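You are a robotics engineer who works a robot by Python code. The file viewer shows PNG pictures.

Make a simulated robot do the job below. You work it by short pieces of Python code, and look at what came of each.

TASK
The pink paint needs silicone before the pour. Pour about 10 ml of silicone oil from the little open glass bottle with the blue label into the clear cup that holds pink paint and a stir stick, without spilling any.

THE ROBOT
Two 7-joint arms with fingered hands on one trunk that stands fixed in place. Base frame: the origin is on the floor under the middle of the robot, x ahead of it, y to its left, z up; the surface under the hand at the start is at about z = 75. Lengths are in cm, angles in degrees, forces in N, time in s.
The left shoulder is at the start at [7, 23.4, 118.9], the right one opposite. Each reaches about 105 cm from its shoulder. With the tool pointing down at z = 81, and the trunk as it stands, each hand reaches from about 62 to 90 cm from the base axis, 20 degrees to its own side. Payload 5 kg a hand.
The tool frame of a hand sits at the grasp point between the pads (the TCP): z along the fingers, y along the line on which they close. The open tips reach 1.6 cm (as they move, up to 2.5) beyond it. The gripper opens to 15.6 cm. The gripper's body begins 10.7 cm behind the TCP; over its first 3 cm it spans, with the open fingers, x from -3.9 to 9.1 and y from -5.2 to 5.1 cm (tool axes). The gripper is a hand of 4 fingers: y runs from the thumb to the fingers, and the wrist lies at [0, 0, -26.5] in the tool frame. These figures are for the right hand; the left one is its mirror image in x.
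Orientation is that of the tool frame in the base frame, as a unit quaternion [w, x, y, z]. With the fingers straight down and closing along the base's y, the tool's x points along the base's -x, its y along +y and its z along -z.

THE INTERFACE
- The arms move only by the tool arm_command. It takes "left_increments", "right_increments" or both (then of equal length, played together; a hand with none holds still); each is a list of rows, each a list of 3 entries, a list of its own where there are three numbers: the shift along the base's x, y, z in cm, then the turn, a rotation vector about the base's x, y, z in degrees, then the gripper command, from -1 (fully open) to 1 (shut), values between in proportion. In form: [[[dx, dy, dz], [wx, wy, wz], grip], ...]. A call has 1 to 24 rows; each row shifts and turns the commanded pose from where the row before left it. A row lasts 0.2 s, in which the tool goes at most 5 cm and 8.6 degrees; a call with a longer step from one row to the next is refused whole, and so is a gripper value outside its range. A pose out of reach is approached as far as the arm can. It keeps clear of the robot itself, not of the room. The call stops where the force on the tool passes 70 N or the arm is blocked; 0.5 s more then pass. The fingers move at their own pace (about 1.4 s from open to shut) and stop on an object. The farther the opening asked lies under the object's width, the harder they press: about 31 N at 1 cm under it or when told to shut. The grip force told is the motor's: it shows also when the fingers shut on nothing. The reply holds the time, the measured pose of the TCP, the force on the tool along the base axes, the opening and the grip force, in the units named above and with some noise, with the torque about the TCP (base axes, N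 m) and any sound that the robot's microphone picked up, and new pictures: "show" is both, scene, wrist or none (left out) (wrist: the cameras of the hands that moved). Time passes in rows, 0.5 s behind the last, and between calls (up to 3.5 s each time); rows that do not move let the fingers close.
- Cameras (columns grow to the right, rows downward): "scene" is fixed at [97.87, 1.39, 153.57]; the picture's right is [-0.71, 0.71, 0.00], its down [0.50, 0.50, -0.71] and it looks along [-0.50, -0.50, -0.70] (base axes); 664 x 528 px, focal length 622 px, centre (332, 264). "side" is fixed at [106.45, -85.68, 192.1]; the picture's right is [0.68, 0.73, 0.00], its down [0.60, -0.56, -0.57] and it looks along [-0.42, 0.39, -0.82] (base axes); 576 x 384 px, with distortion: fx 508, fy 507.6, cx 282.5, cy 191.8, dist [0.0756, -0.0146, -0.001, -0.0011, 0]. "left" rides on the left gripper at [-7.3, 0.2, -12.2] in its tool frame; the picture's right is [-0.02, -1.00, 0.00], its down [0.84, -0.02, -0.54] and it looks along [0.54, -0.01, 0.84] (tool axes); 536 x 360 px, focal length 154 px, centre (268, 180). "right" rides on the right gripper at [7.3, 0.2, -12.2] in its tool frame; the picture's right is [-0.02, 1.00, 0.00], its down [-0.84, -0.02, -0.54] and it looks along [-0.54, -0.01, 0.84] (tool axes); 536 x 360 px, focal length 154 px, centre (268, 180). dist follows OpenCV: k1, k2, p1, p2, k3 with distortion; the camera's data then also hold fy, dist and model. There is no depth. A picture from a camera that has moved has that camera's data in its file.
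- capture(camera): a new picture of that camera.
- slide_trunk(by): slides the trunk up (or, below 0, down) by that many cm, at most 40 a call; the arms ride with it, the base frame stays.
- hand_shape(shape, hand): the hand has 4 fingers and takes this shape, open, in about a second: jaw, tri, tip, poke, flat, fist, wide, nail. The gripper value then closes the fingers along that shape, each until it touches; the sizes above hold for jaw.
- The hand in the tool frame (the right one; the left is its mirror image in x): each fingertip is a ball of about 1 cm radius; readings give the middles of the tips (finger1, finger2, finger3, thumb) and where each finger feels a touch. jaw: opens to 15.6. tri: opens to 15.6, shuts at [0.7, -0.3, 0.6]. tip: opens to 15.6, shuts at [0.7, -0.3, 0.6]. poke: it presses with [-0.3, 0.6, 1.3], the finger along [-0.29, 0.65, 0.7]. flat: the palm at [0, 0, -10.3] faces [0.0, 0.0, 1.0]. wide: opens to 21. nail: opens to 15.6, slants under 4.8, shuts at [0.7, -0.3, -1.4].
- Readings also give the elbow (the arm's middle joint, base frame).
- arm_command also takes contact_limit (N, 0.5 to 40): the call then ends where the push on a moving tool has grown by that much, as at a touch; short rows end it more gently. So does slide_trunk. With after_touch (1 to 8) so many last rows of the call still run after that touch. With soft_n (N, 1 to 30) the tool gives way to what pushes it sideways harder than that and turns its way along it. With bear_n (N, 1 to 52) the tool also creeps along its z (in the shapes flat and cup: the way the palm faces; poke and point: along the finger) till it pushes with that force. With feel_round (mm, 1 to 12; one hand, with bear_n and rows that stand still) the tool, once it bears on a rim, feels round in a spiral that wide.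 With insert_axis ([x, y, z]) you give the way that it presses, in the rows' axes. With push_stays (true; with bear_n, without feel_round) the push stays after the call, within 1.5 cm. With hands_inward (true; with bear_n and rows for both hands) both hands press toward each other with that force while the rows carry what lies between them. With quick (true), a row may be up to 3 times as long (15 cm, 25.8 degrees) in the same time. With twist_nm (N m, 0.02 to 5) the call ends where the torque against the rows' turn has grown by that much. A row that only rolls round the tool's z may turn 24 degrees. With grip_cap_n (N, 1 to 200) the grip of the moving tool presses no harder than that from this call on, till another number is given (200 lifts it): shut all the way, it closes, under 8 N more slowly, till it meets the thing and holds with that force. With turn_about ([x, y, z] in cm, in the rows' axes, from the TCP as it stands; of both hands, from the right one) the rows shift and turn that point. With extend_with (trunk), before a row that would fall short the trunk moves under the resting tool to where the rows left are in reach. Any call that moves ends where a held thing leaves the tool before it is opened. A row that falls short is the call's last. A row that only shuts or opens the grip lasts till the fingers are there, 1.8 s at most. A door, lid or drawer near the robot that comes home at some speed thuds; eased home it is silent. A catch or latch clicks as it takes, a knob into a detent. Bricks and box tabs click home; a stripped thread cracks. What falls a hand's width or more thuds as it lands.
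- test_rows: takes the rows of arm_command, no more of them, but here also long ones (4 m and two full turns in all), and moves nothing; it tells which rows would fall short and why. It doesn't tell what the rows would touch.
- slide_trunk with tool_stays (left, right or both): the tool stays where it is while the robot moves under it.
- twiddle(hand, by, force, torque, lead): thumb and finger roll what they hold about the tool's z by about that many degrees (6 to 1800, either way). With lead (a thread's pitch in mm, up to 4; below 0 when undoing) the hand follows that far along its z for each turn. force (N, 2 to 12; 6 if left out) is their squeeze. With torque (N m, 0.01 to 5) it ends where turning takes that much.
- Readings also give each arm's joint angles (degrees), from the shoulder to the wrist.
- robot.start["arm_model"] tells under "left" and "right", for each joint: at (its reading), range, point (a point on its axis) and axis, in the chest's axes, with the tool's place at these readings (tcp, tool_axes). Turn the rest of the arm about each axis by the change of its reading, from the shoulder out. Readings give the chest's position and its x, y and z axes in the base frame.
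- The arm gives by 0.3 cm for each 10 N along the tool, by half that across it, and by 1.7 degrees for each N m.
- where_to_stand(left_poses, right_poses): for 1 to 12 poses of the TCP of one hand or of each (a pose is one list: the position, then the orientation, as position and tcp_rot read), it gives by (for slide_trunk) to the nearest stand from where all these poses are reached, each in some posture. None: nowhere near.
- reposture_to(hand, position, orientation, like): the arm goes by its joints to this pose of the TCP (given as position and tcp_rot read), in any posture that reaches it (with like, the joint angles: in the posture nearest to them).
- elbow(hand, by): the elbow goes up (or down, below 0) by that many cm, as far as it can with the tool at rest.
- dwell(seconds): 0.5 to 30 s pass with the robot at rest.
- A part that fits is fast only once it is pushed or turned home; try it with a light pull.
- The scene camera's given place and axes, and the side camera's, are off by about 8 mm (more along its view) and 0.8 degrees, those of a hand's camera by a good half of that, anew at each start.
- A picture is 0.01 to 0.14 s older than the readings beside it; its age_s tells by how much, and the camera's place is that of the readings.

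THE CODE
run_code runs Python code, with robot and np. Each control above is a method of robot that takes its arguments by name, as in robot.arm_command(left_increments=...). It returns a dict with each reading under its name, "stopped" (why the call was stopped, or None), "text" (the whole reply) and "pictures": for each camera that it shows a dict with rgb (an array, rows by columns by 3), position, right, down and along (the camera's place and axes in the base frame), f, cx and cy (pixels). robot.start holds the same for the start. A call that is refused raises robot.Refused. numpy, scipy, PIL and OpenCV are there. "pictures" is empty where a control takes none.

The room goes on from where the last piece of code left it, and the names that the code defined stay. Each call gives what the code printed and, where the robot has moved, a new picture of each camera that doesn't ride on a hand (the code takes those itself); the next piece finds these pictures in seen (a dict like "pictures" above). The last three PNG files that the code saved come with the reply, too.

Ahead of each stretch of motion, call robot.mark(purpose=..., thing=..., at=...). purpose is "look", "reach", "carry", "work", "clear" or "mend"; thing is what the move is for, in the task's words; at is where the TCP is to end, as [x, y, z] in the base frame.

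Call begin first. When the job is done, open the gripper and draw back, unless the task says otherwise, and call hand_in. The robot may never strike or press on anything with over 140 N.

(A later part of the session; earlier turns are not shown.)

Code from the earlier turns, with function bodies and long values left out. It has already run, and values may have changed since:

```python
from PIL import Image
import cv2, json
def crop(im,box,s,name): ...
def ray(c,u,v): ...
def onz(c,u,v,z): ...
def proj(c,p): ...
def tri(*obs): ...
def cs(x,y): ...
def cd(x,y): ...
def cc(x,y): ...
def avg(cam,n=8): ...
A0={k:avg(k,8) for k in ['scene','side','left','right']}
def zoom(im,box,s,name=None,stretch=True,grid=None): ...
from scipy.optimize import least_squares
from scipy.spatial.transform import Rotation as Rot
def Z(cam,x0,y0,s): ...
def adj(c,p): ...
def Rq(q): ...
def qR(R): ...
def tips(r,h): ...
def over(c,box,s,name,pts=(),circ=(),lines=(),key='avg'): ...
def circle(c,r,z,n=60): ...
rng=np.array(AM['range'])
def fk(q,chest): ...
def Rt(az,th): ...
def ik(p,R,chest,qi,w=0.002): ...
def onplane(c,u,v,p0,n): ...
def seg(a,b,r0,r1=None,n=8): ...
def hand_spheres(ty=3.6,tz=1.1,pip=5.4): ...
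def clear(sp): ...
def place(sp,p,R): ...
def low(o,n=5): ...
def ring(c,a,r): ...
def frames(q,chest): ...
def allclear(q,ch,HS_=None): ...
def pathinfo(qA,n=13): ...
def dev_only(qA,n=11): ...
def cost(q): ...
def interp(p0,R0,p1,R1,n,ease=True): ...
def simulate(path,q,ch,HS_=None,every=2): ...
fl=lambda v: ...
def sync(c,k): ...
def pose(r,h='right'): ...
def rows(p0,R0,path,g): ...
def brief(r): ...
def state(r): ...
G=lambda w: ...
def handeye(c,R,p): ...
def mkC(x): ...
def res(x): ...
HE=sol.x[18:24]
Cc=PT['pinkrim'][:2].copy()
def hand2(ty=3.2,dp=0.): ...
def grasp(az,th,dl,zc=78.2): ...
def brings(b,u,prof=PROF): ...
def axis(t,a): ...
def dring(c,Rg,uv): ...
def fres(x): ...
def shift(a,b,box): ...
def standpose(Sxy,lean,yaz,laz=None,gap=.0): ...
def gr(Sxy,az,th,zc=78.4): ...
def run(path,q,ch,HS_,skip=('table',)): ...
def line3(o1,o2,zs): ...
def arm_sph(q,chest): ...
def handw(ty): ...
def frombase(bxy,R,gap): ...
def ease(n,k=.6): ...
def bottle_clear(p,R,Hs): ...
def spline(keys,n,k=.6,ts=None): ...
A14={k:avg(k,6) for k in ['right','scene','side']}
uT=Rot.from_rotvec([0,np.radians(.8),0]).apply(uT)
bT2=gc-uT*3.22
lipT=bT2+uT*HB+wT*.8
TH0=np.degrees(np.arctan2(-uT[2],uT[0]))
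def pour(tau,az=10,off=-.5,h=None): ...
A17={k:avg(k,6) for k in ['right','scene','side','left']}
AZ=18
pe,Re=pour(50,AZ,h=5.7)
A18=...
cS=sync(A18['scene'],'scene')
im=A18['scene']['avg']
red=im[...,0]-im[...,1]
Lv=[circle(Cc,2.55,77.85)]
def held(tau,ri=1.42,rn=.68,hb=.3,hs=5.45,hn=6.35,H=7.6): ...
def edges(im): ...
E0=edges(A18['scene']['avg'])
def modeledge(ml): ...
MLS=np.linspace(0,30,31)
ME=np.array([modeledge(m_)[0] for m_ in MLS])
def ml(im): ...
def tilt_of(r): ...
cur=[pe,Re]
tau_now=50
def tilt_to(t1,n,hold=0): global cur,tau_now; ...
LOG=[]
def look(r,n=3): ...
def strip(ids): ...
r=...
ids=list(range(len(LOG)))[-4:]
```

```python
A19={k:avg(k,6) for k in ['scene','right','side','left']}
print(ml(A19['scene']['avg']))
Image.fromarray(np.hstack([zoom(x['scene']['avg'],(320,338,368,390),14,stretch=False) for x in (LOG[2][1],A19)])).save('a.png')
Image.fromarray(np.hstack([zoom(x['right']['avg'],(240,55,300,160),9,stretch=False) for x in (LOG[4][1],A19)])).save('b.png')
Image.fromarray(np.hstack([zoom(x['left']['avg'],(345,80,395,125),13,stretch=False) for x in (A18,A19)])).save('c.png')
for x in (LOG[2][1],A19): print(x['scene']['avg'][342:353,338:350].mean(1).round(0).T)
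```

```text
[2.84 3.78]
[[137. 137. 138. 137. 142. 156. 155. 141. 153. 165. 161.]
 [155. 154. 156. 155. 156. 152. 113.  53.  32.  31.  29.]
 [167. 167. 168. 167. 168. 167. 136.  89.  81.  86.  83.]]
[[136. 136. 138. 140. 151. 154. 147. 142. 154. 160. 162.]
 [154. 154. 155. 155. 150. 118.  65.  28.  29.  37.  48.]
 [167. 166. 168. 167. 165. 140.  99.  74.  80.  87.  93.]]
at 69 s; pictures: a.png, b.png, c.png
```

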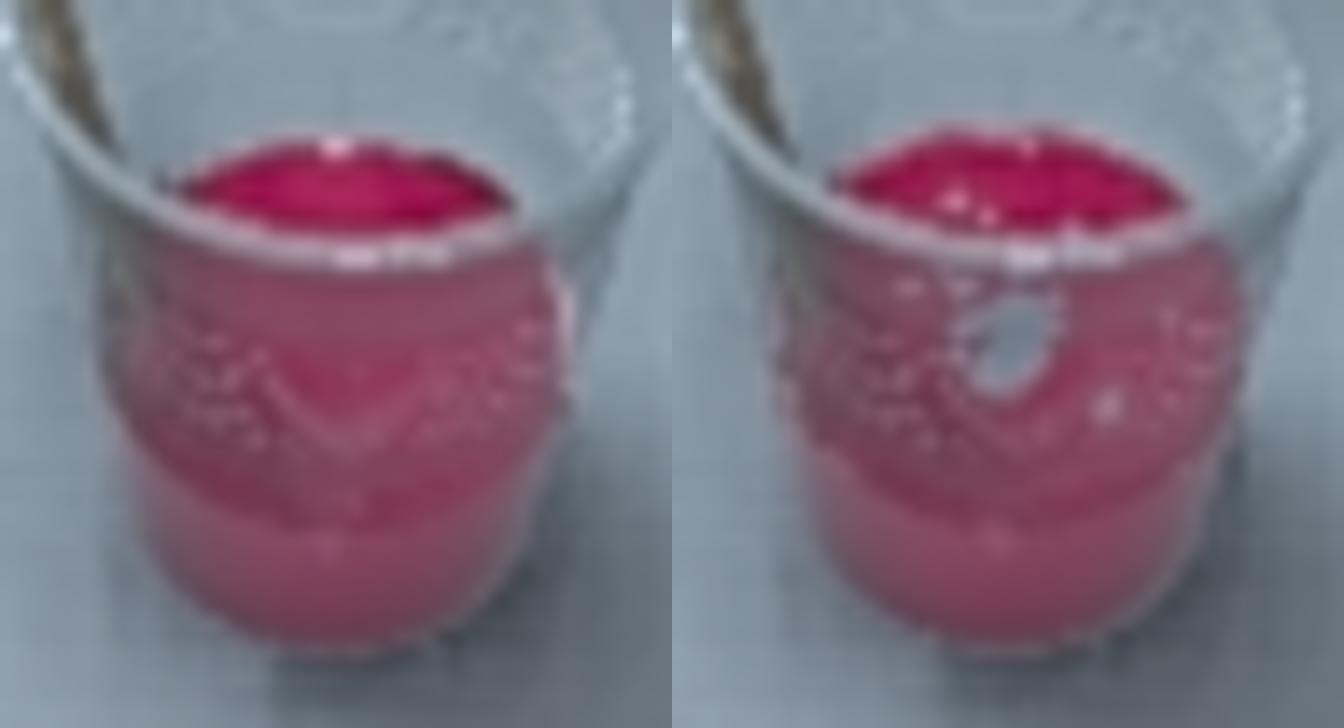

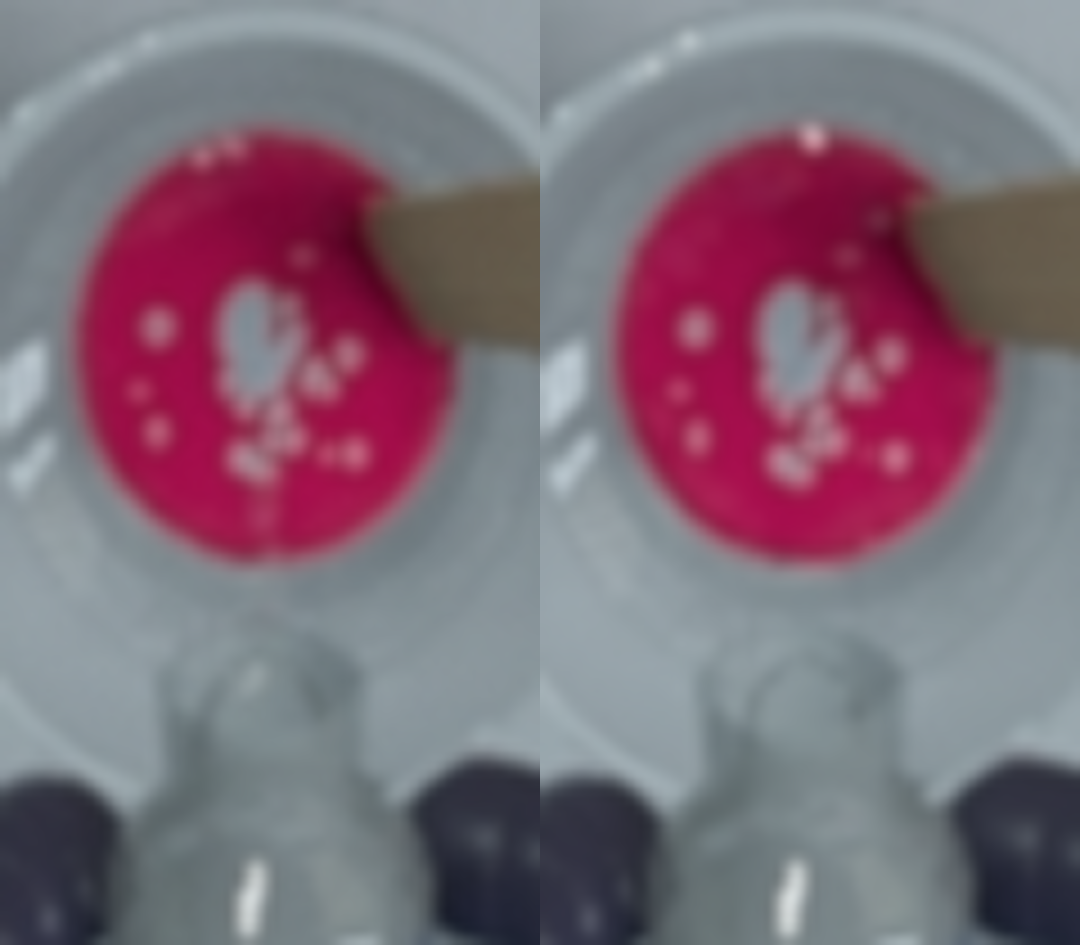

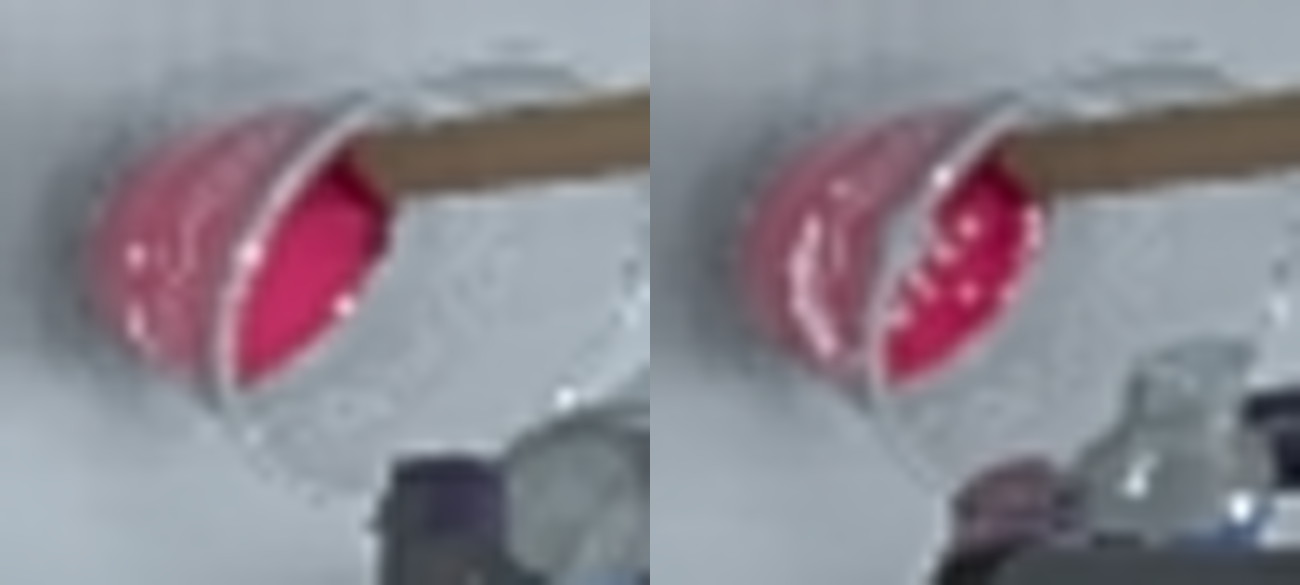

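```python
def blob(im):
    rd=(im[...,0]-im[...,1])[356:372,338:351]
    w=np.clip(38-rd,0,None); w[:3]=0
    yy,xx=np.mgrid[356:372,338:351]; return np.array([(w*xx).sum()/w.sum(),(w*yy).sum()/w.sum(),w.sum()]).round(2)
print('blob',blob(LOG[3][1]['scene']['avg']),blob(LOG[4][1]['scene']['avg']),blob(A19['scene']['avg']))
pb=np.r_[Cc,77.85];print('px per 10 ml at centre',proj(cS,pb)-proj(cS,pb+[0,0,.465]))
from scipy.ndimage import map_coordinates
def handlevel(c,R):
    c2=handeye(c,R,HE); im=c['avg']; rd=im[...,0]-im[...,1]
    ctr=proj(c2,np.r_[Cc,78.0]); pts=[]
    for a in np.radians(np.arange(0,360,4)):
        rs=np.arange(14,32,.1); v=map_coordinates(rd,[ctr[1]+rs*np.sin(a),ctr[0]+rs*np.cos(a)],order=3)
        gv=map_coordinates(im[...,1],[ctr[1]+rs*np.sin(a),ctr[0]+rs*np.cos(a)],order=3)
        if v[-20:].mean()>0 or v[:60].max()<70: continue
        hi=np.percentile(v[20:80],85);lo=v[-20:].mean();th=(hi+lo)/2;k=np.where(v>th)[0][-1]
        pts.append([ctr[0]+rs[k]*np.cos(a),ctr[1]+rs[k]*np.sin(a)])
    pts=np.array(pts)
    def f(x):
        Pz=np.array([onz(c2,u,v,77.85+x[2]) for u,v in pts]); return np.hypot(*(Pz[:,:2]-x[:2]).T)-(2.58+.171*x[2])
    s=least_squares(f,[*Cc,0],loss='soft_l1',f_scale=.03); return s.x.round(3),len(pts),np.std(s.fun).round(3)
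for i in range(len(LOG)): print(i,handlevel(LOG[i][1]['right'],pose(LOG[i][0])[1]))
print('now',handlevel(A19['right'],pose(LOG[4][0])[1]))
```

```text
blob [ 343.5   362.29 1358.33] [ 343.44  362.37 1262.33] [ 343.47  361.69 1366.17]
px per 10 ml at centre [-0.08670196  1.84495854]
0 (array([ 56.559, -35.926,  -0.212]), 81, np.float64(0.042))
1 (array([ 56.495, -36.002,  -0.25 ]), 81, np.float64(0.068))
2 (array([ 56.597, -35.846,  -0.242]), 80, np.float64(0.034))
3 (array([ 56.495, -35.912,  -0.287]), 80, np.float64(0.049))
4 (array([ 56.549, -35.878,  -0.07 ]), 81, np.float64(0.075))
now (array([ 56.558, -35.878,  -0.008]), 80, np.float64(0.079))
at 69 s; pictures: none, as the robot has not moved
```

```python
r=tilt_to(85.5,3,hold=8)
m_=look(r,3); print('blob',blob(LOG[-1][1]['scene']['avg']),handlevel(LOG[-1][1]['right'],pose(r)[1]))
m_=look(r,3); print('blob',blob(LOG[-1][1]['scene']['avg']),handlevel(LOG[-1][1]['right'],pose(r)[1]))
Image.fromarray(np.hstack([zoom(x['scene']['avg'],(320,338,368,390),14,stretch=False) for x in (A19,LOG[-1][1])])).save('a.png')
Image.fromarray(np.hstack([zoom(x['right']['avg'],(240,45,300,160),8,stretch=False) for x in (LOG[-2][1],LOG[-1][1])])).save('b.png')
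```

```text
t 71.0 tilt 85.5 ml [3.39 5.08] lip [ 56.  -36.   86.7] stopped None []
blob [ 343.67  361.62 1163.67] (array([ 56.548, -35.989,   0.146]), 81, np.float64(0.104))
t 71.0 tilt 85.5 ml [5.42 7.21] lip [ 56.  -36.   86.7] stopped None []
blob [ 343.49  361.75 1632.  ] (array([ 56.545, -35.981,   0.186]), 80, np.float64(0.103))
at 79 s; pictures: scene, side, a.png, b.png
```

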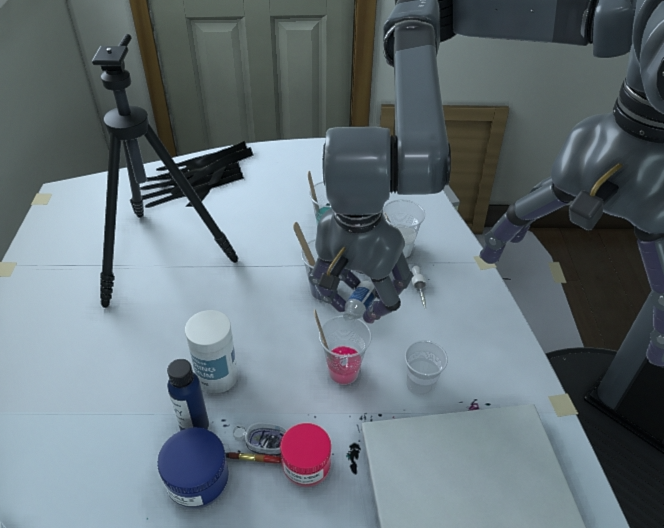

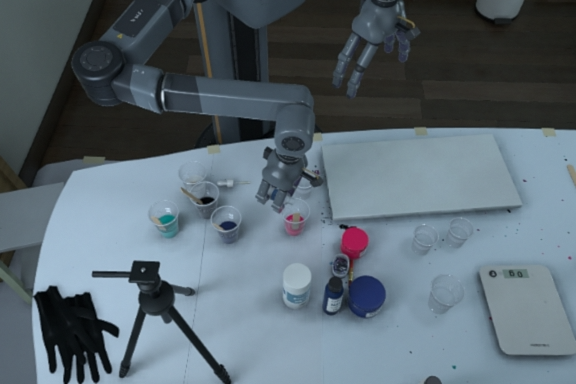

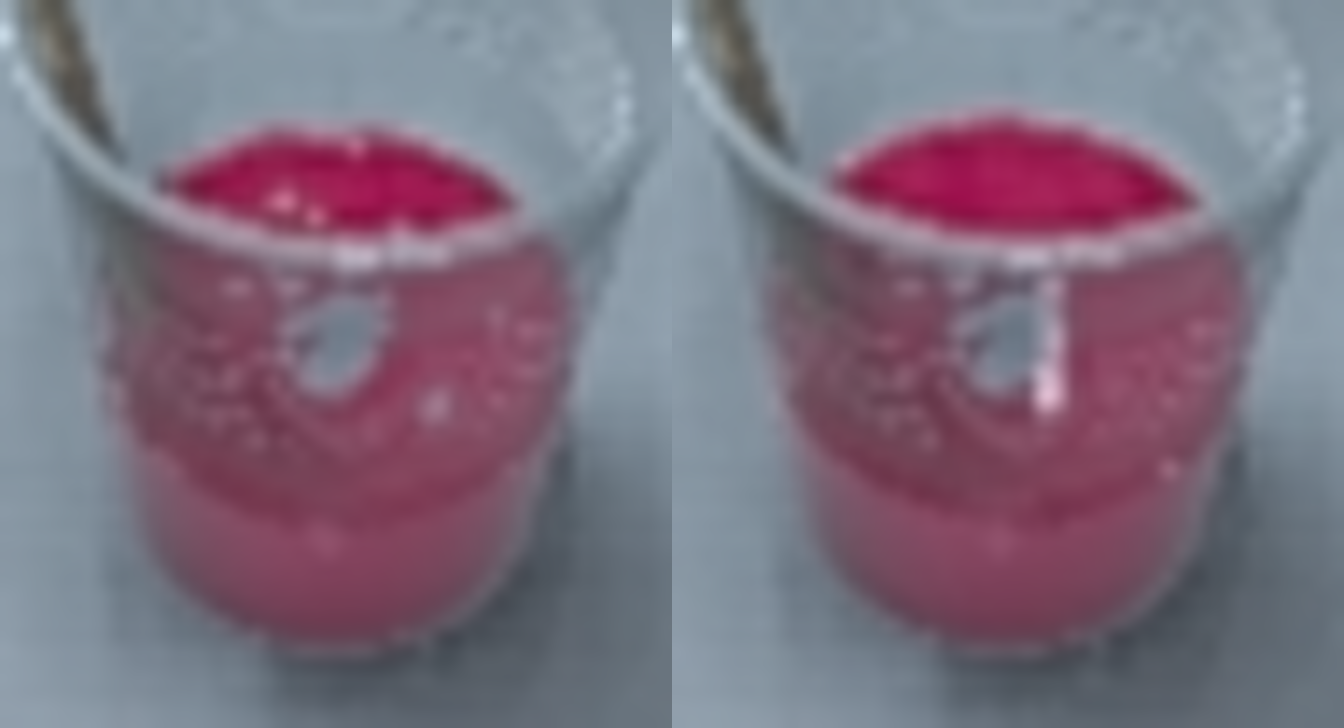

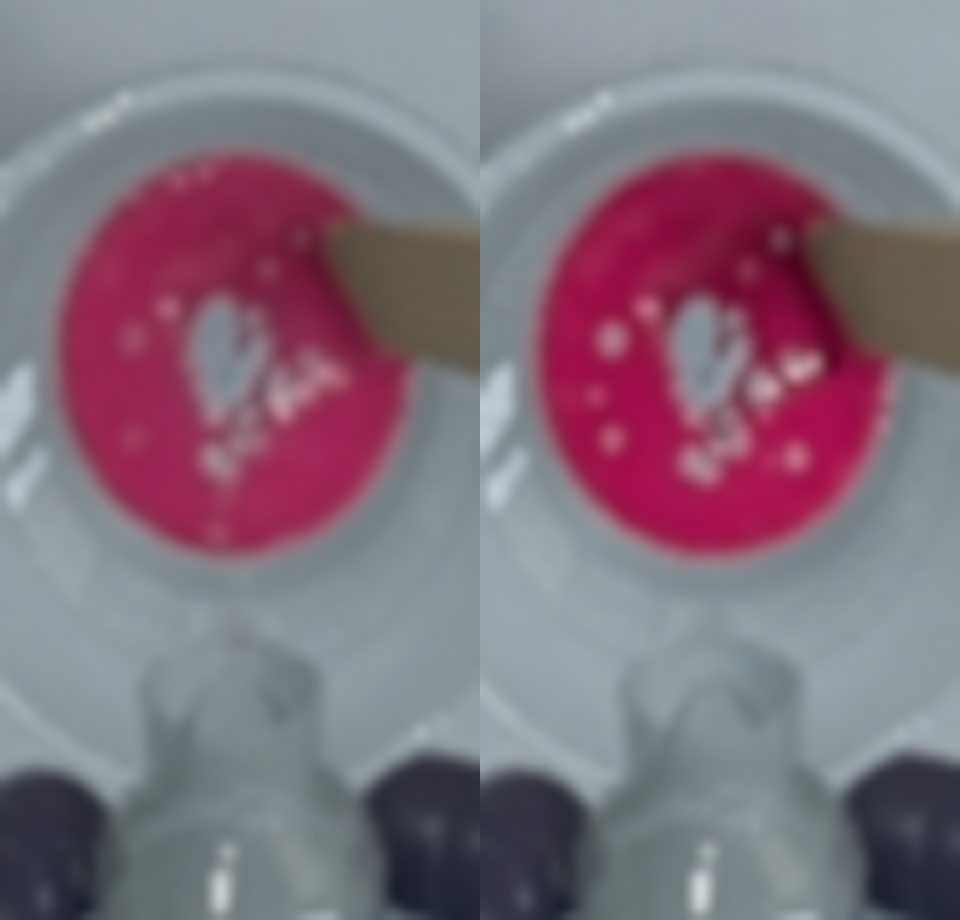

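```python
r85=r
A20={k:avg(k,6) for k in ['scene','right','side','left']}
print(ml(A20['scene']['avg']),blob(A20['scene']['avg']),handlevel(A20['right'],pose(r85)[1]))
def edgeprof(c,angs,rs=np.arange(-.9,.91,.03),z=78.0):
    im=c['avg']; out=[]
    for a in np.radians(angs):
        P3=np.c_[Cc[0]+(2.6+rs)*np.cos(a),Cc[1]+(2.6+rs)*np.sin(a),np.full(len(rs),z)]; uv=proj(c,P3)
        out.append(np.c_[[map_coordinates(im[...,k],[uv[:,1],uv[:,0]],order=3) for k in range(3)]].T)
    return rs,np.array(out)
sets={'0':A18,'0b':A17,'82':A19,'85':A20}
def plot(curves,name,W=1200,Hh=700):
    img=np.full((Hh,W,3),255,np.uint8);cols=[(0,0,0),(130,130,130),(0,0,255),(255,0,0),(0,160,0),(200,120,0)]
    n=len(curves)
    for j,grp in enumerate(curves):
        lo=min(y.min() for x,y in grp);hi=max(y.max() for x,y in grp)
        for (x,y),c_ in zip(grp,cols):
            X=(x-x[0])/(x[-1]-x[0])*(W/n-20)+j*W/n+10;Y=Hh-10-(y-lo)/(hi-lo)*(Hh-20)
            cv2.polylines(img,[np.c_[X,Y].round().astype(np.int32)],False,c_,1,cv2.LINE_AA)
    Image.fromarray(img).save(name)
grp=[]
for angs,fn in [(np.arange(195,250,2),lambda v:v[:,1]),(np.arange(195,250,2),lambda v:v[:,0]-v[:,1]),(np.arange(15,70,2),lambda v:v@[.3,.59,.11])]:
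    g=[]
    for k,x in sets.items():
        rs,pf=edgeprof(sync(x['scene'],'scene'),angs); g.append((rs,fn(pf.mean(0))))
    grp.append(g)
plot(grp,'a.png')
Image.fromarray(np.hstack([zoom(x['scene']['avg'],(320,338,368,390),10,stretch=False) for x in (A18,A19,A20)])).save('b.png')
Image.fromarray(np.hstack([zoom(x['side']['avg'],(278,205,312,240),14,stretch=False) for x in (A18,A19,A20)])).save('c.png')
```

```text
[5.85 7.67] [ 343.58  361.46 1580.5 ] (array([ 56.546, -35.981,   0.182]), 80, np.float64(0.103))
at 79 s; pictures: a.png, b.png, c.png
```

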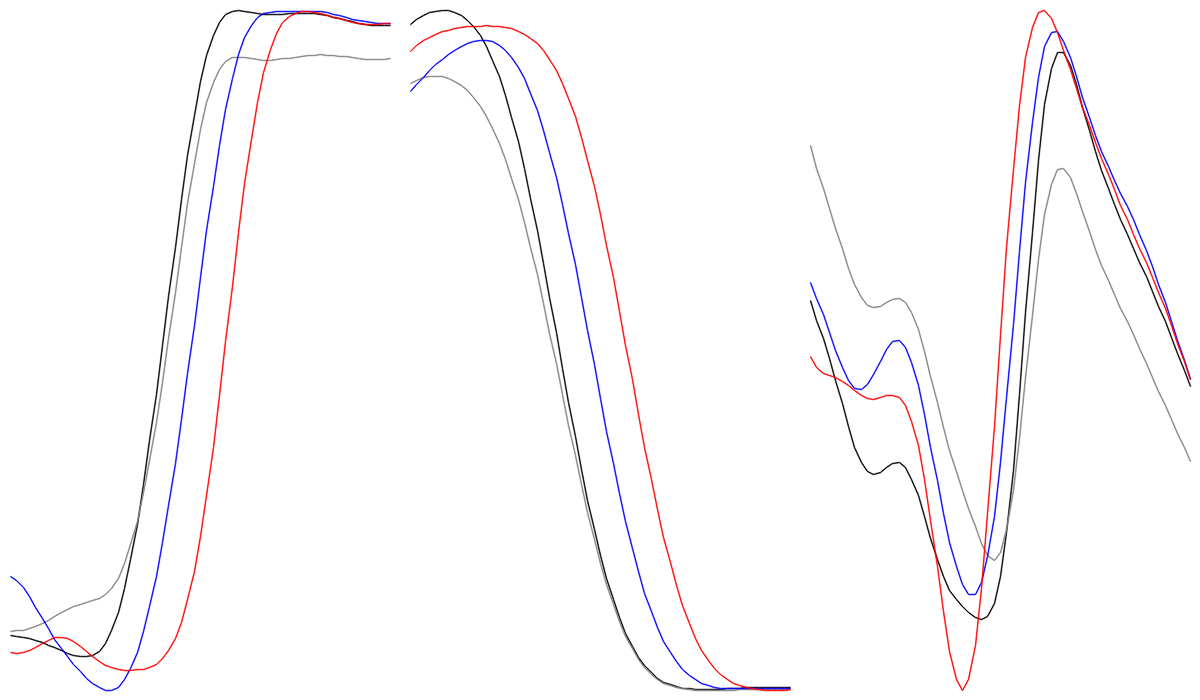

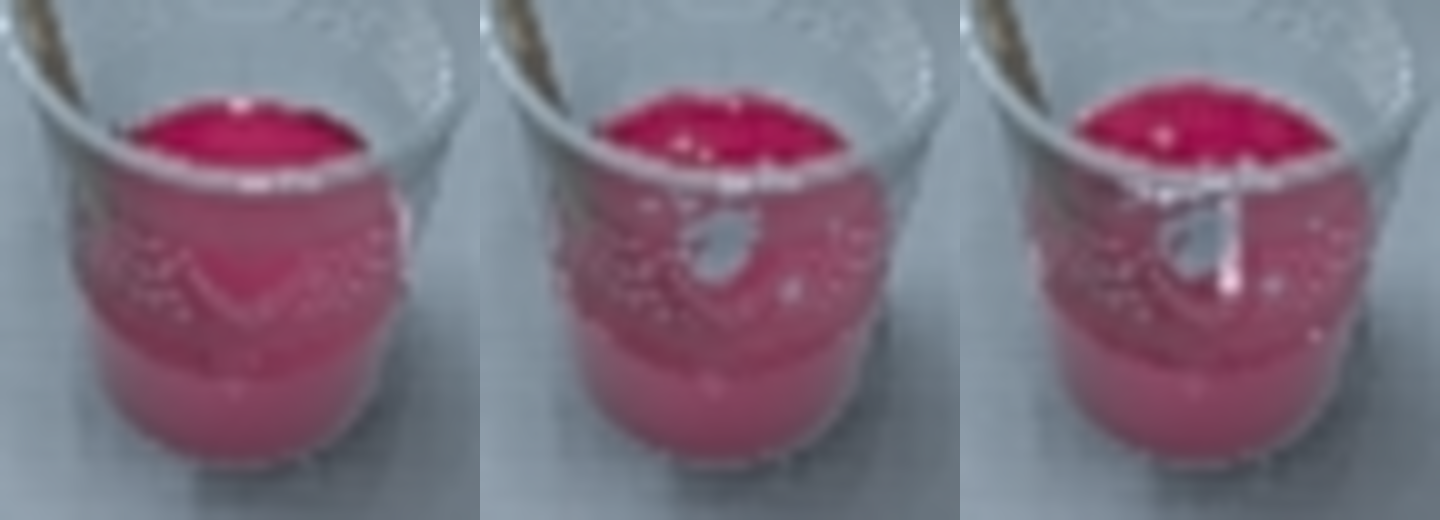

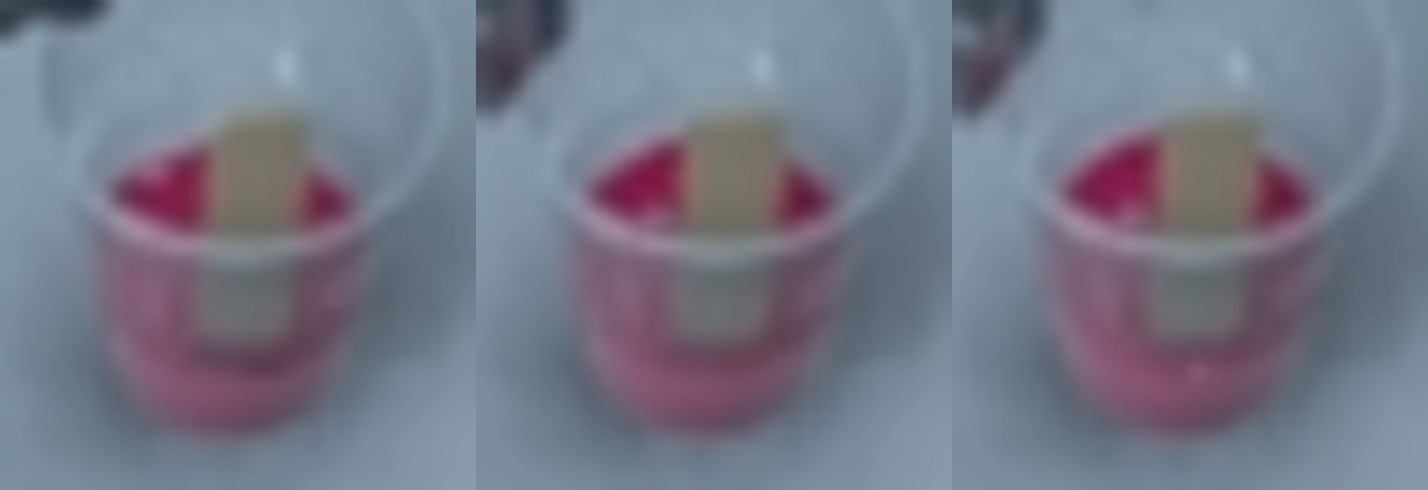

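```python
r=tilt_to(88.7,3,hold=12); r88=r
m_=look(r,3)
A21={k:avg(k,6) for k in ['right','side','left','scene']}
print(ml(A21['scene']['avg']),blob(A21['scene']['avg']),handlevel(A21['right'],pose(r88)[1]))
sets={'0':A18,'76':LOG[2][1],'82':A19,'85':A20,'88':A21}
def gauges(x):
    c=sync(x['scene'],'scene');o=[]
    for angs,fn,rising,win in [(np.r_[195:215:2,229:252:2],lambda v:v[:,1],1,(-.6,.8)),(np.arange(195,250,2),lambda v:v[:,0]-v[:,1],-1,(-.6,.85)),(np.arange(10,75,2),lambda v:v@[.3,.59,.11],1,(-.35,.3))]:
        rs,pf=edgeprof(c,angs); y=fn(pf.mean(0))*rising; m=(rs>win[0])&(rs<win[1]); d=np.gradient(y)[m]; w=np.clip(d-.35*d.max(),0,None); o.append((w*rs[m]).sum()/w.sum())
    return np.array(o)
g0=gauges(A18)
for k,x in sets.items():
    g=gauges(x)-g0; far=g[:2].mean(); dh=(far-g[2])/2*np.tan(np.radians(53.1)); dr=(far+g[2])/2
    print(k,g.round(3),'dh',round(dh,3),'dr',round(dr,3),'ml centre',round(np.pi*(2.58+dr/2)**2*dh,1),'ml far',round(far/.043,1))
Image.fromarray(np.hstack([zoom(x['scene']['avg'],(320,338,368,390),10,stretch=False) for x in (A18,A20,A21)])).save('a.png')
Image.fromarray(np.hstack([zoom(x['right']['avg'],(240,35,300,160),8,stretch=False) for x in (LOG[-1][1],A21)])).save('b.png')
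```

```text
t 82.5 tilt 88.8 ml [5.93 7.99] lip [ 56.1 -36.1  86.6] stopped None []
[ 8.78 10.9 ] [ 344.11  362.39 4011.67] (array([ 56.495, -35.962,   0.535]), 14, np.float64(0.007))
0 [0. 0. 0.] dh 0.0 dr 0.0 ml centre 0.0 ml far 0.0
76 [-0.    -0.007  0.008] dh -0.008 dr 0.002 ml centre -0.2 ml far -0.1
82 [ 0.113  0.164 -0.051] dh 0.126 dr 0.044 ml centre 2.7 ml far 3.2
85 [ 0.262  0.331 -0.118] dh 0.276 dr 0.089 ml centre 6.0 ml far 6.9
88 [ 0.4    0.47  -0.228] dh 0.442 dr 0.103 ml centre 9.6 ml far 10.1
at 90 s; pictures: scene, side, a.png, b.png
```

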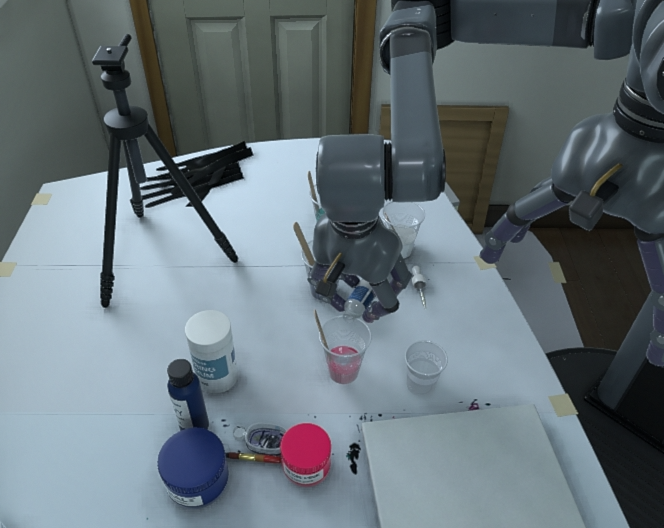

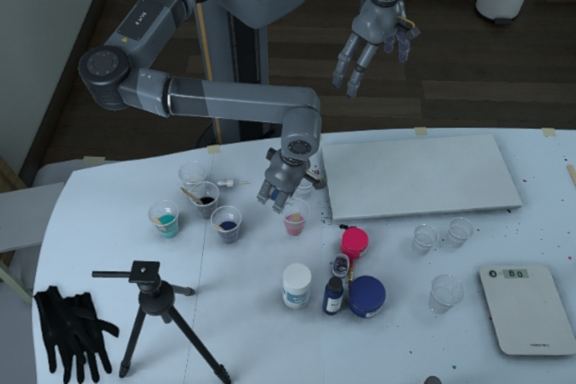

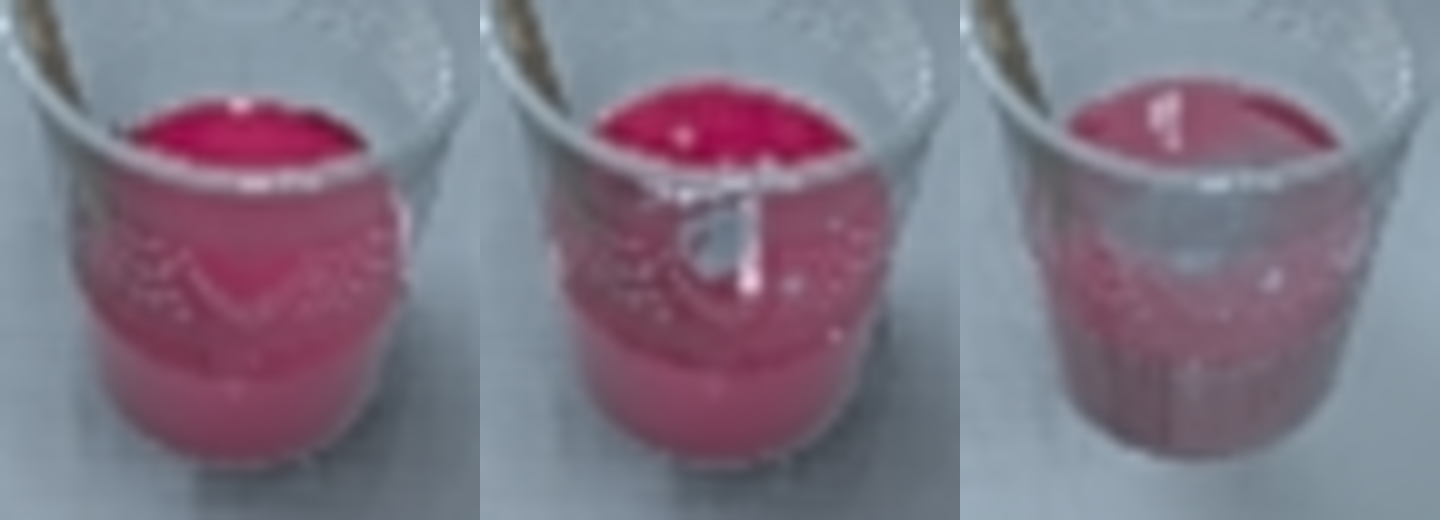

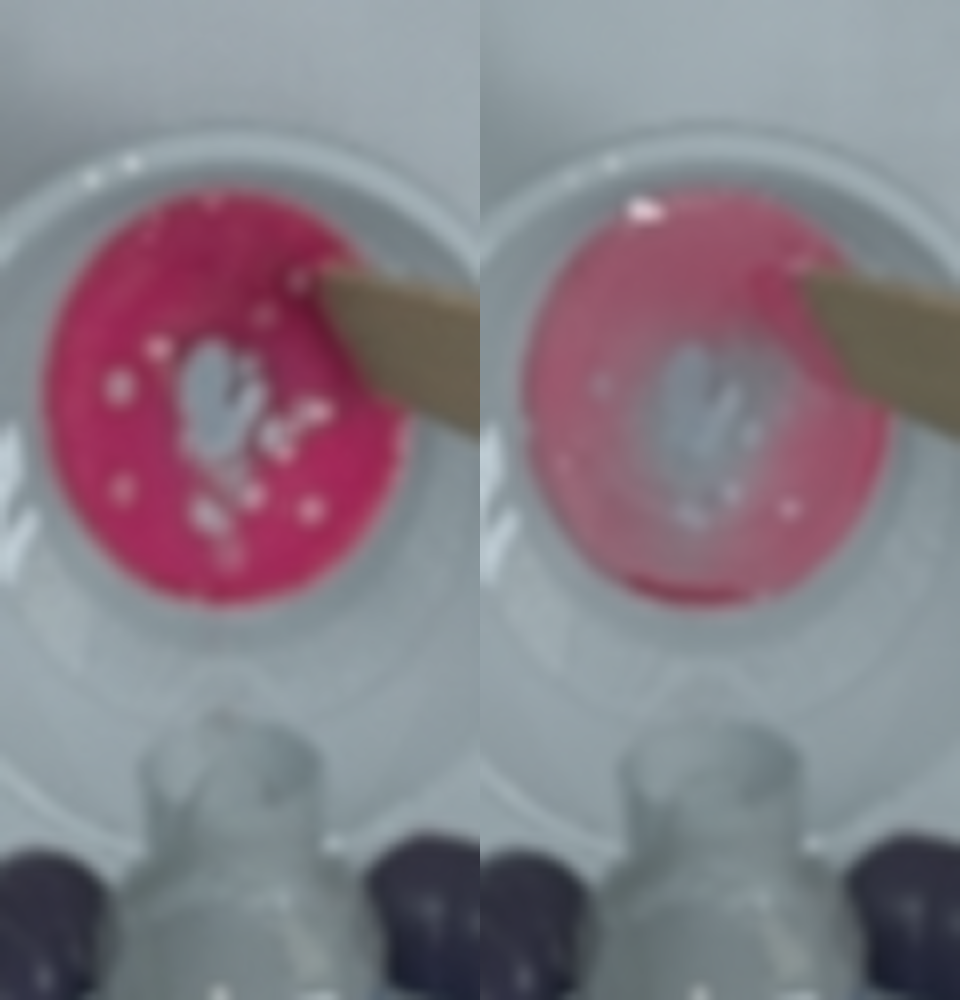

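```python
r=tilt_to(50,10,hold=2); rQ=r; brief(r)
A22={k:avg(k,8) for k in ['scene','right','side','left']}
for k,x in {'88':A21,'after':A22}.items():
    g=gauges(x)-g0; far=g[:2].mean(); dh=(far-g[2])/2*np.tan(np.radians(53.1)); dr=(far+g[2])/2
    print(k,g.round(3),'dh',round(dh,3),'dr',round(dr,3),'ml centre',round(np.pi*(2.58+dr/2)**2*dh,1),'ml far',round(far/.043,1))
Image.fromarray(np.hstack([zoom(x['scene']['avg'],(305,280,385,400),8,stretch=False) for x in (A18,A22)])).save('a.png')
Image.fromarray(np.hstack([zoom(x['right']['avg'],(225,90,315,220),7,stretch=False) for x in (A18,A22)])).save('b.png')
Image.fromarray(np.hstack([zoom(x['left']['avg'],(345,80,395,125),13,stretch=False) for x in (A18,A22)])).save('c.png')
```

```text
stopped None
t: 92.6
right_position: [52.21, -37.26, 88.46]
right_tcp_rot: [-0.039, 0.962, 0.152, 0.225]
right_ft_force: [-0.6, -0.2, -1.2]
right_mean force: [0.02, 0.16, -0.44]
right_ft_torque: [0.02, -0.01, 0.02]
right_width: 2.69
right_grip_force: 12.1
right_shape: jaw
right_fingertips: [[2.21, 2.14, 0.55], [-2.23, 2.14, 0.64], [-2.21, -2.17, 0.63], [2.18, -2.21, 0.61]]
right_touch: [[2.2, 1.44, 0.52], [-2.16, 1.53, 0.83], [-2.16, -1.51, 0.74], [2.03, -1.66, 0.27]]
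right_joint angles: [51.4, 104.6, -70.6, 139.8, 70.1, -46.9, 116.4]
right_elbow: [3.44, -58.2, 124.78]
right joints allow a turn about the tool's z of: [50.0, -290.0]
chest position: [-0.05, -0.01, 120.14]
88 [ 0.4    0.47  -0.228] dh 0.442 dr 0.103 ml centre 9.6 ml far 10.1
after [ 0.377  0.419 -0.364] dh 0.508 dr 0.017 ml centre 10.7 ml far 9.3
at 94 s; pictures: scene, side, a.png, b.png, c.png
```

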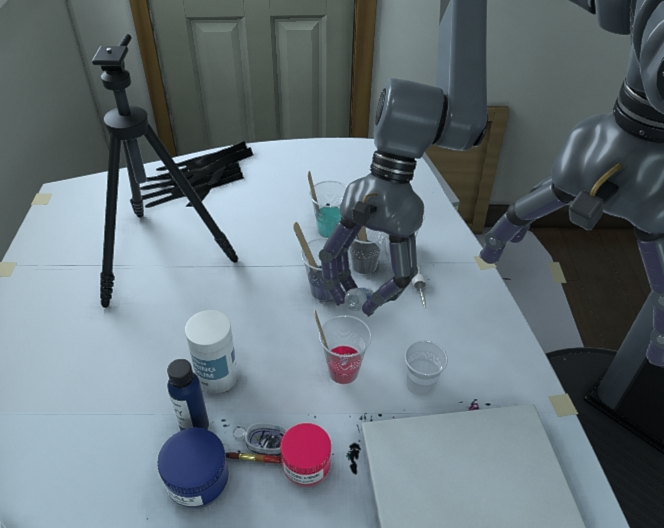

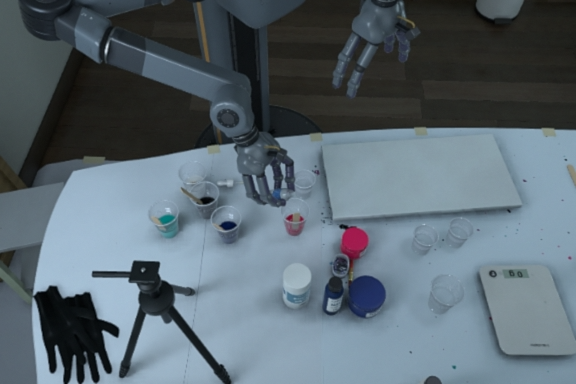

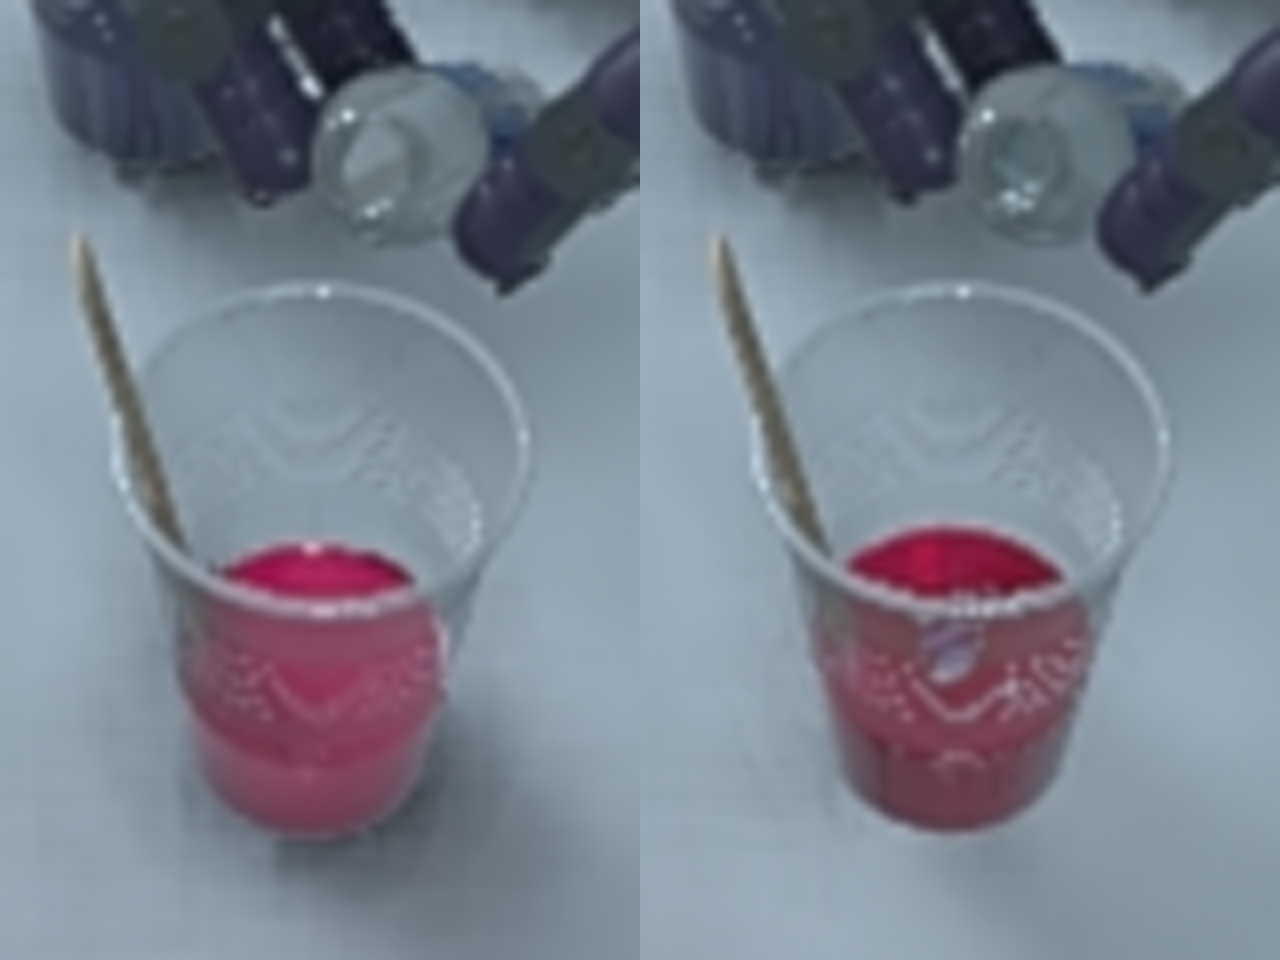

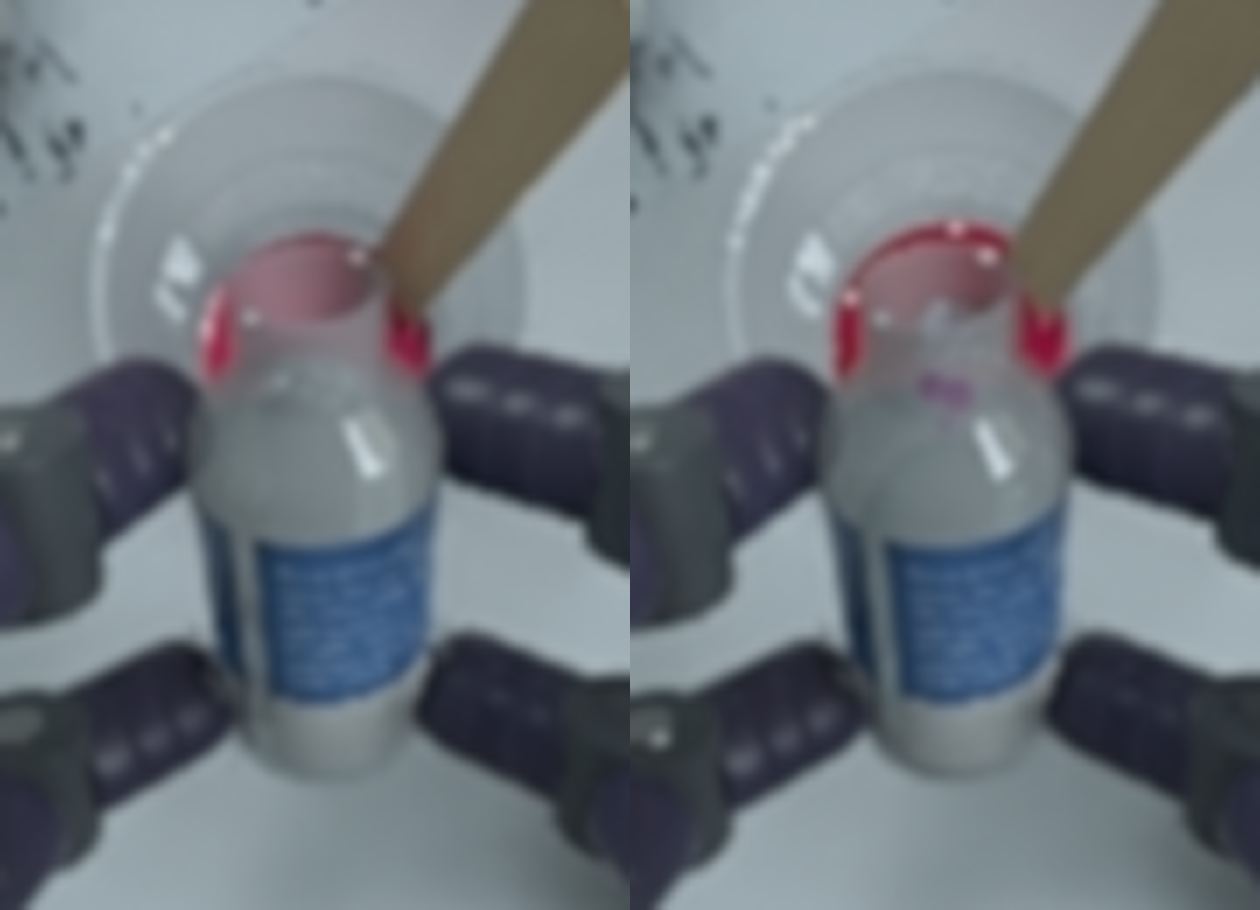

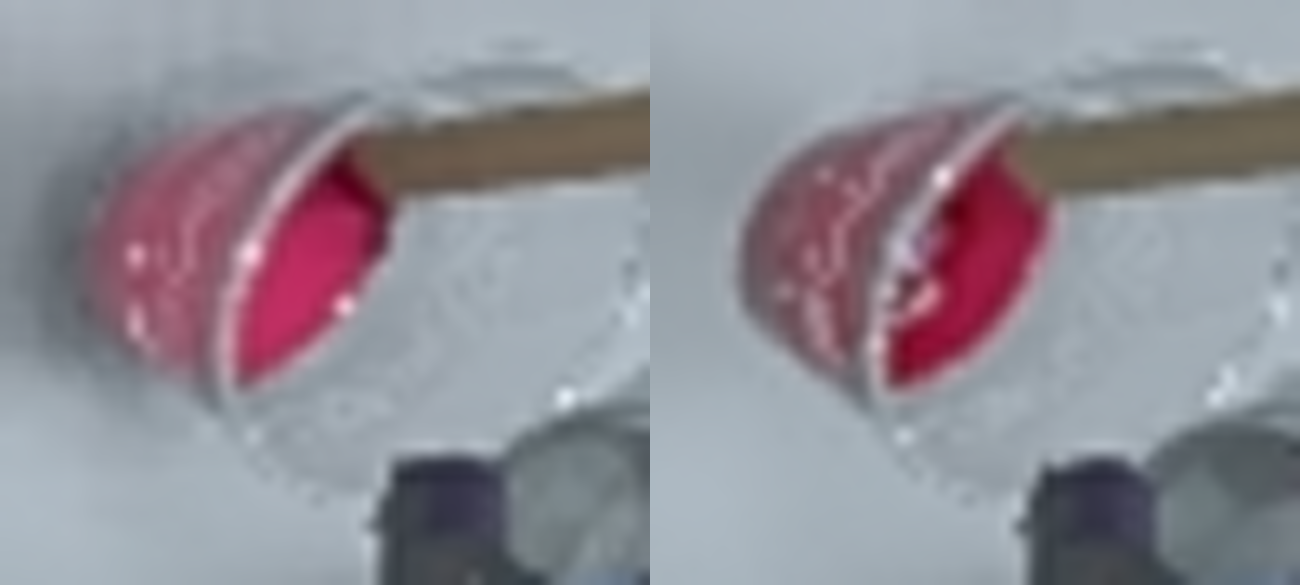

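```python
def ik5(p,R,chest,qi,q5=147):
    def f(q):
        P_,R_,_=fk(q,chest); return np.r_[P_-p,np.degrees(Rot.from_matrix(R_@R.T).as_rotvec())*.5,(q[4]-q5)*.05]
    s=least_squares(f,qi,bounds=(rng[:,0]+1,rng[:,1]-1)); return s.x,np.linalg.norm(s.fun[:6])
B0=np.array([87.22,-48.75])
def setpose(xy,az,gap=0.):
    R=Rt(az,TH0); return np.r_[xy,75.08+gap]-R@bT2,R
HOpen=handw(3.6)
for xy in [(86.6,-50.2),(86.5,-51),(87.3,-50.8)]:
  for az in (30,33,36):
    for cz in (106,109,112):
        p,R=setpose(np.array(xy),az); c_=np.array([0,0,cz]); qq,e=ik5(p,R,c_,np.array([50,60,-48,52,147,-44,5.]))
        o=allclear(qq,c_,HOpen);del o['table']
        print(xy,round(np.linalg.norm(xy-B0),1),az,cz,qq.round(0),round(e,2),low(o,5))
```

```text
(86.6, -50.2) 1.6 30 106 [ 52.  61. -51.  58. 147. -38.   9.] 0.0 {'blackstick': -0.6, 'dark': -0.4, 'darkcap': 0.1, 'white': 0.1, 'bluestick': 0.4}
(86.6, -50.2) 1.6 30 109 [ 50.  58. -48.  54. 147. -40.   6.] 0.0 {'dark': -0.4, 'blackstick': 0.1, 'darkcap': 0.1, 'white': 0.1, 'bluestick': 0.6}
(86.6, -50.2) 1.6 30 112 [ 48.  54. -46.  50. 147. -42.   2.] 0.0 {'dark': -0.4, 'darkcap': 0.1, 'white': 0.1, 'blackstick': 0.9, 'bluestick': 0.9}
(86.6, -50.2) 1.6 33 106 [ 54.  59. -51.  53. 147. -44.   7.] 0.0 {'blackstick': -0.9, 'dark': 0.0, 'darkcap': 0.5, 'bluestick': 0.6, 'white': 0.8}
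(86.6, -50.2) 1.6 33 109 [ 52.  56. -49.  49. 147. -46.   4.] 0.0 {'blackstick': -0.0, 'dark': 0.0, 'darkcap': 0.5, 'white': 0.8, 'bluestick': 0.8}
(86.6, -50.2) 1.6 33 112 [ 52.  52. -47.  43. 147. -48.  -0.] 0.0 {'dark': 0.0, 'darkcap': 0.5, 'white': 0.8, 'bluestick': 1.2, 'blackstick': 1.2}
(86.6, -50.2) 1.6 36 106 [ 57.  56. -52.  47. 147. -50.   5.] 0.0 {'blackstick': -1.2, 'dark': 0.4, 'bluestick': 0.8, 'darkcap': 0.9, 'white': 1.4}
(86.6, -50.2) 1.6 36 109 [ 56.  53. -50.  42. 147. -52.   1.] 0.0 {'blackstick': 0.1, 'dark': 0.4, 'darkcap': 0.9, 'bluestick': 1.0, 'white': 1.4}
(86.6, -50.2) 1.6 36 112 [ 56.  49. -49.  35. 147. -55.  -3.] 0.0 {'dark': 0.4, 'darkcap': 0.9, 'bluestick': 1.4, 'white': 1.4, 'blackstick': 1.9}
(86.5, -51) 2.4 30 106 [ 52.  61. -50.  57. 147. -40.   9.] 0.0 {'blackstick': -0.5, 'dark': 0.4, 'bluestick': 0.8, 'white': 0.8, 'darkcap': 0.9}
(86.5, -51) 2.4 30 109 [ 50.  58. -48.  53. 147. -41.   5.] 0.0 {'blackstick': 0.2, 'dark': 0.4, 'white': 0.8, 'darkcap': 0.9, 'bluestick': 0.9}
(86.5, -51) 2.4 30 112 [ 49.  54. -46.  48. 147. -43.   1.] 0.0 {'dark': 0.4, 'white': 0.8, 'darkcap': 0.9, 'blackstick': 1.0, 'bluestick': 1.2}
(86.5, -51) 2.4 33 106 [ 54.  58. -51.  52. 147. -45.   7.] 0.0 {'blackstick': -0.9, 'dark': 0.8, 'bluestick': 0.9, 'darkcap': 1.3, 'white': 1.4}
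(86.5, -51) 2.4 33 109 [ 53.  55. -49.  47. 147. -47.   3.] 0.0 {'blackstick': 0.0, 'dark': 0.8, 'bluestick': 1.2, 'darkcap': 1.3, 'white': 1.4}
(86.5, -51) 2.4 33 112 [ 52.  52. -47.  41. 147. -49.  -1.] 0.0 {'dark': 0.8, 'darkcap': 1.3, 'blackstick': 1.4, 'white': 1.4, 'bluestick': 1.5}
(86.5, -51) 2.4 36 106 [ 58.  56. -52.  45. 147. -51.   4.] 0.0 {'blackstick': -1.2, 'bluestick': 1.0, 'dark': 1.2, 'darkcap': 1.7, 'white': 2.0}
(86.5, -51) 2.4 36 109 [ 57.  52. -50.  40. 147. -54.   1.] 0.0 {'blackstick': 0.2, 'bluestick': 1.2, 'dark': 1.2, 'darkcap': 1.7, 'white': 2.0}
(86.5, -51) 2.4 36 112 [ 58.  48. -50.  31. 147. -57.  -4.] 0.0 {'dark': 1.2, 'bluestick': 1.7, 'darkcap': 1.7, 'white': 2.0, 'blackstick': 2.3}
(87.3, -50.8) 2.1 30 106 [ 54.  59. -52.  55. 147. -40.   8.] 0.0 {'blackstick': -0.8, 'dark': 0.4, 'bluestick': 0.4, 'darkcap': 0.9, 'white': 1.0}
(87.3, -50.8) 2.1 30 109 [ 52.  56. -49.  50. 147. -42.   5.] 0.0 {'blackstick': 0.0, 'dark': 0.4, 'bluestick': 0.6, 'darkcap': 0.9, 'white': 1.0}
(87.3, -50.8) 2.1 30 112 [ 51.  53. -47.  45. 147. -44.   1.] 0.0 {'dark': 0.4, 'darkcap': 0.9, 'white': 1.0, 'bluestick': 1.0, 'blackstick': 1.2}
(87.3, -50.8) 2.1 33 106 [ 56.  57. -52.  49. 147. -46.   6.] 0.0 {'blackstick': -1.2, 'bluestick': 0.7, 'dark': 0.7, 'darkcap': 1.2, 'white': 1.7}
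(87.3, -50.8) 2.1 33 109 [ 55.  54. -50.  44. 147. -48.   3.] 0.0 {'blackstick': 0.0, 'dark': 0.7, 'bluestick': 0.9, 'darkcap': 1.2, 'white': 1.7}
(87.3, -50.8) 2.1 33 112 [ 55.  50. -49.  37. 147. -50.  -2.] 0.0 {'dark': 0.7, 'darkcap': 1.2, 'bluestick': 1.3, 'blackstick': 1.7, 'white': 1.7}
(87.3, -50.8) 2.1 36 106 [ 60.  54. -53.  42. 147. -52.   4.] 0.0 {'blackstick': -1.1, 'bluestick': 0.6, 'dark': 1.1, 'darkcap': 1.6, 'white': 2.3}
(87.3, -50.8) 2.1 36 109 [ 59.  50. -52.  36. 147. -55.  -0.] 0.0 {'blackstick': 0.7, 'bluestick': 1.0, 'dark': 1.1, 'darkcap': 1.6, 'white': 2.3}
(87.3, -50.8) 2.1 36 112 [ 61.  45. -51.  25. 147. -59.  -5.] 0.0 {'dark': 1.1, 'darkcap': 1.6, 'bluestick': 1.7, 'white': 2.3, 'blackstick': 3.4}
at 94 s; pictures: none, as the robot has not moved
```

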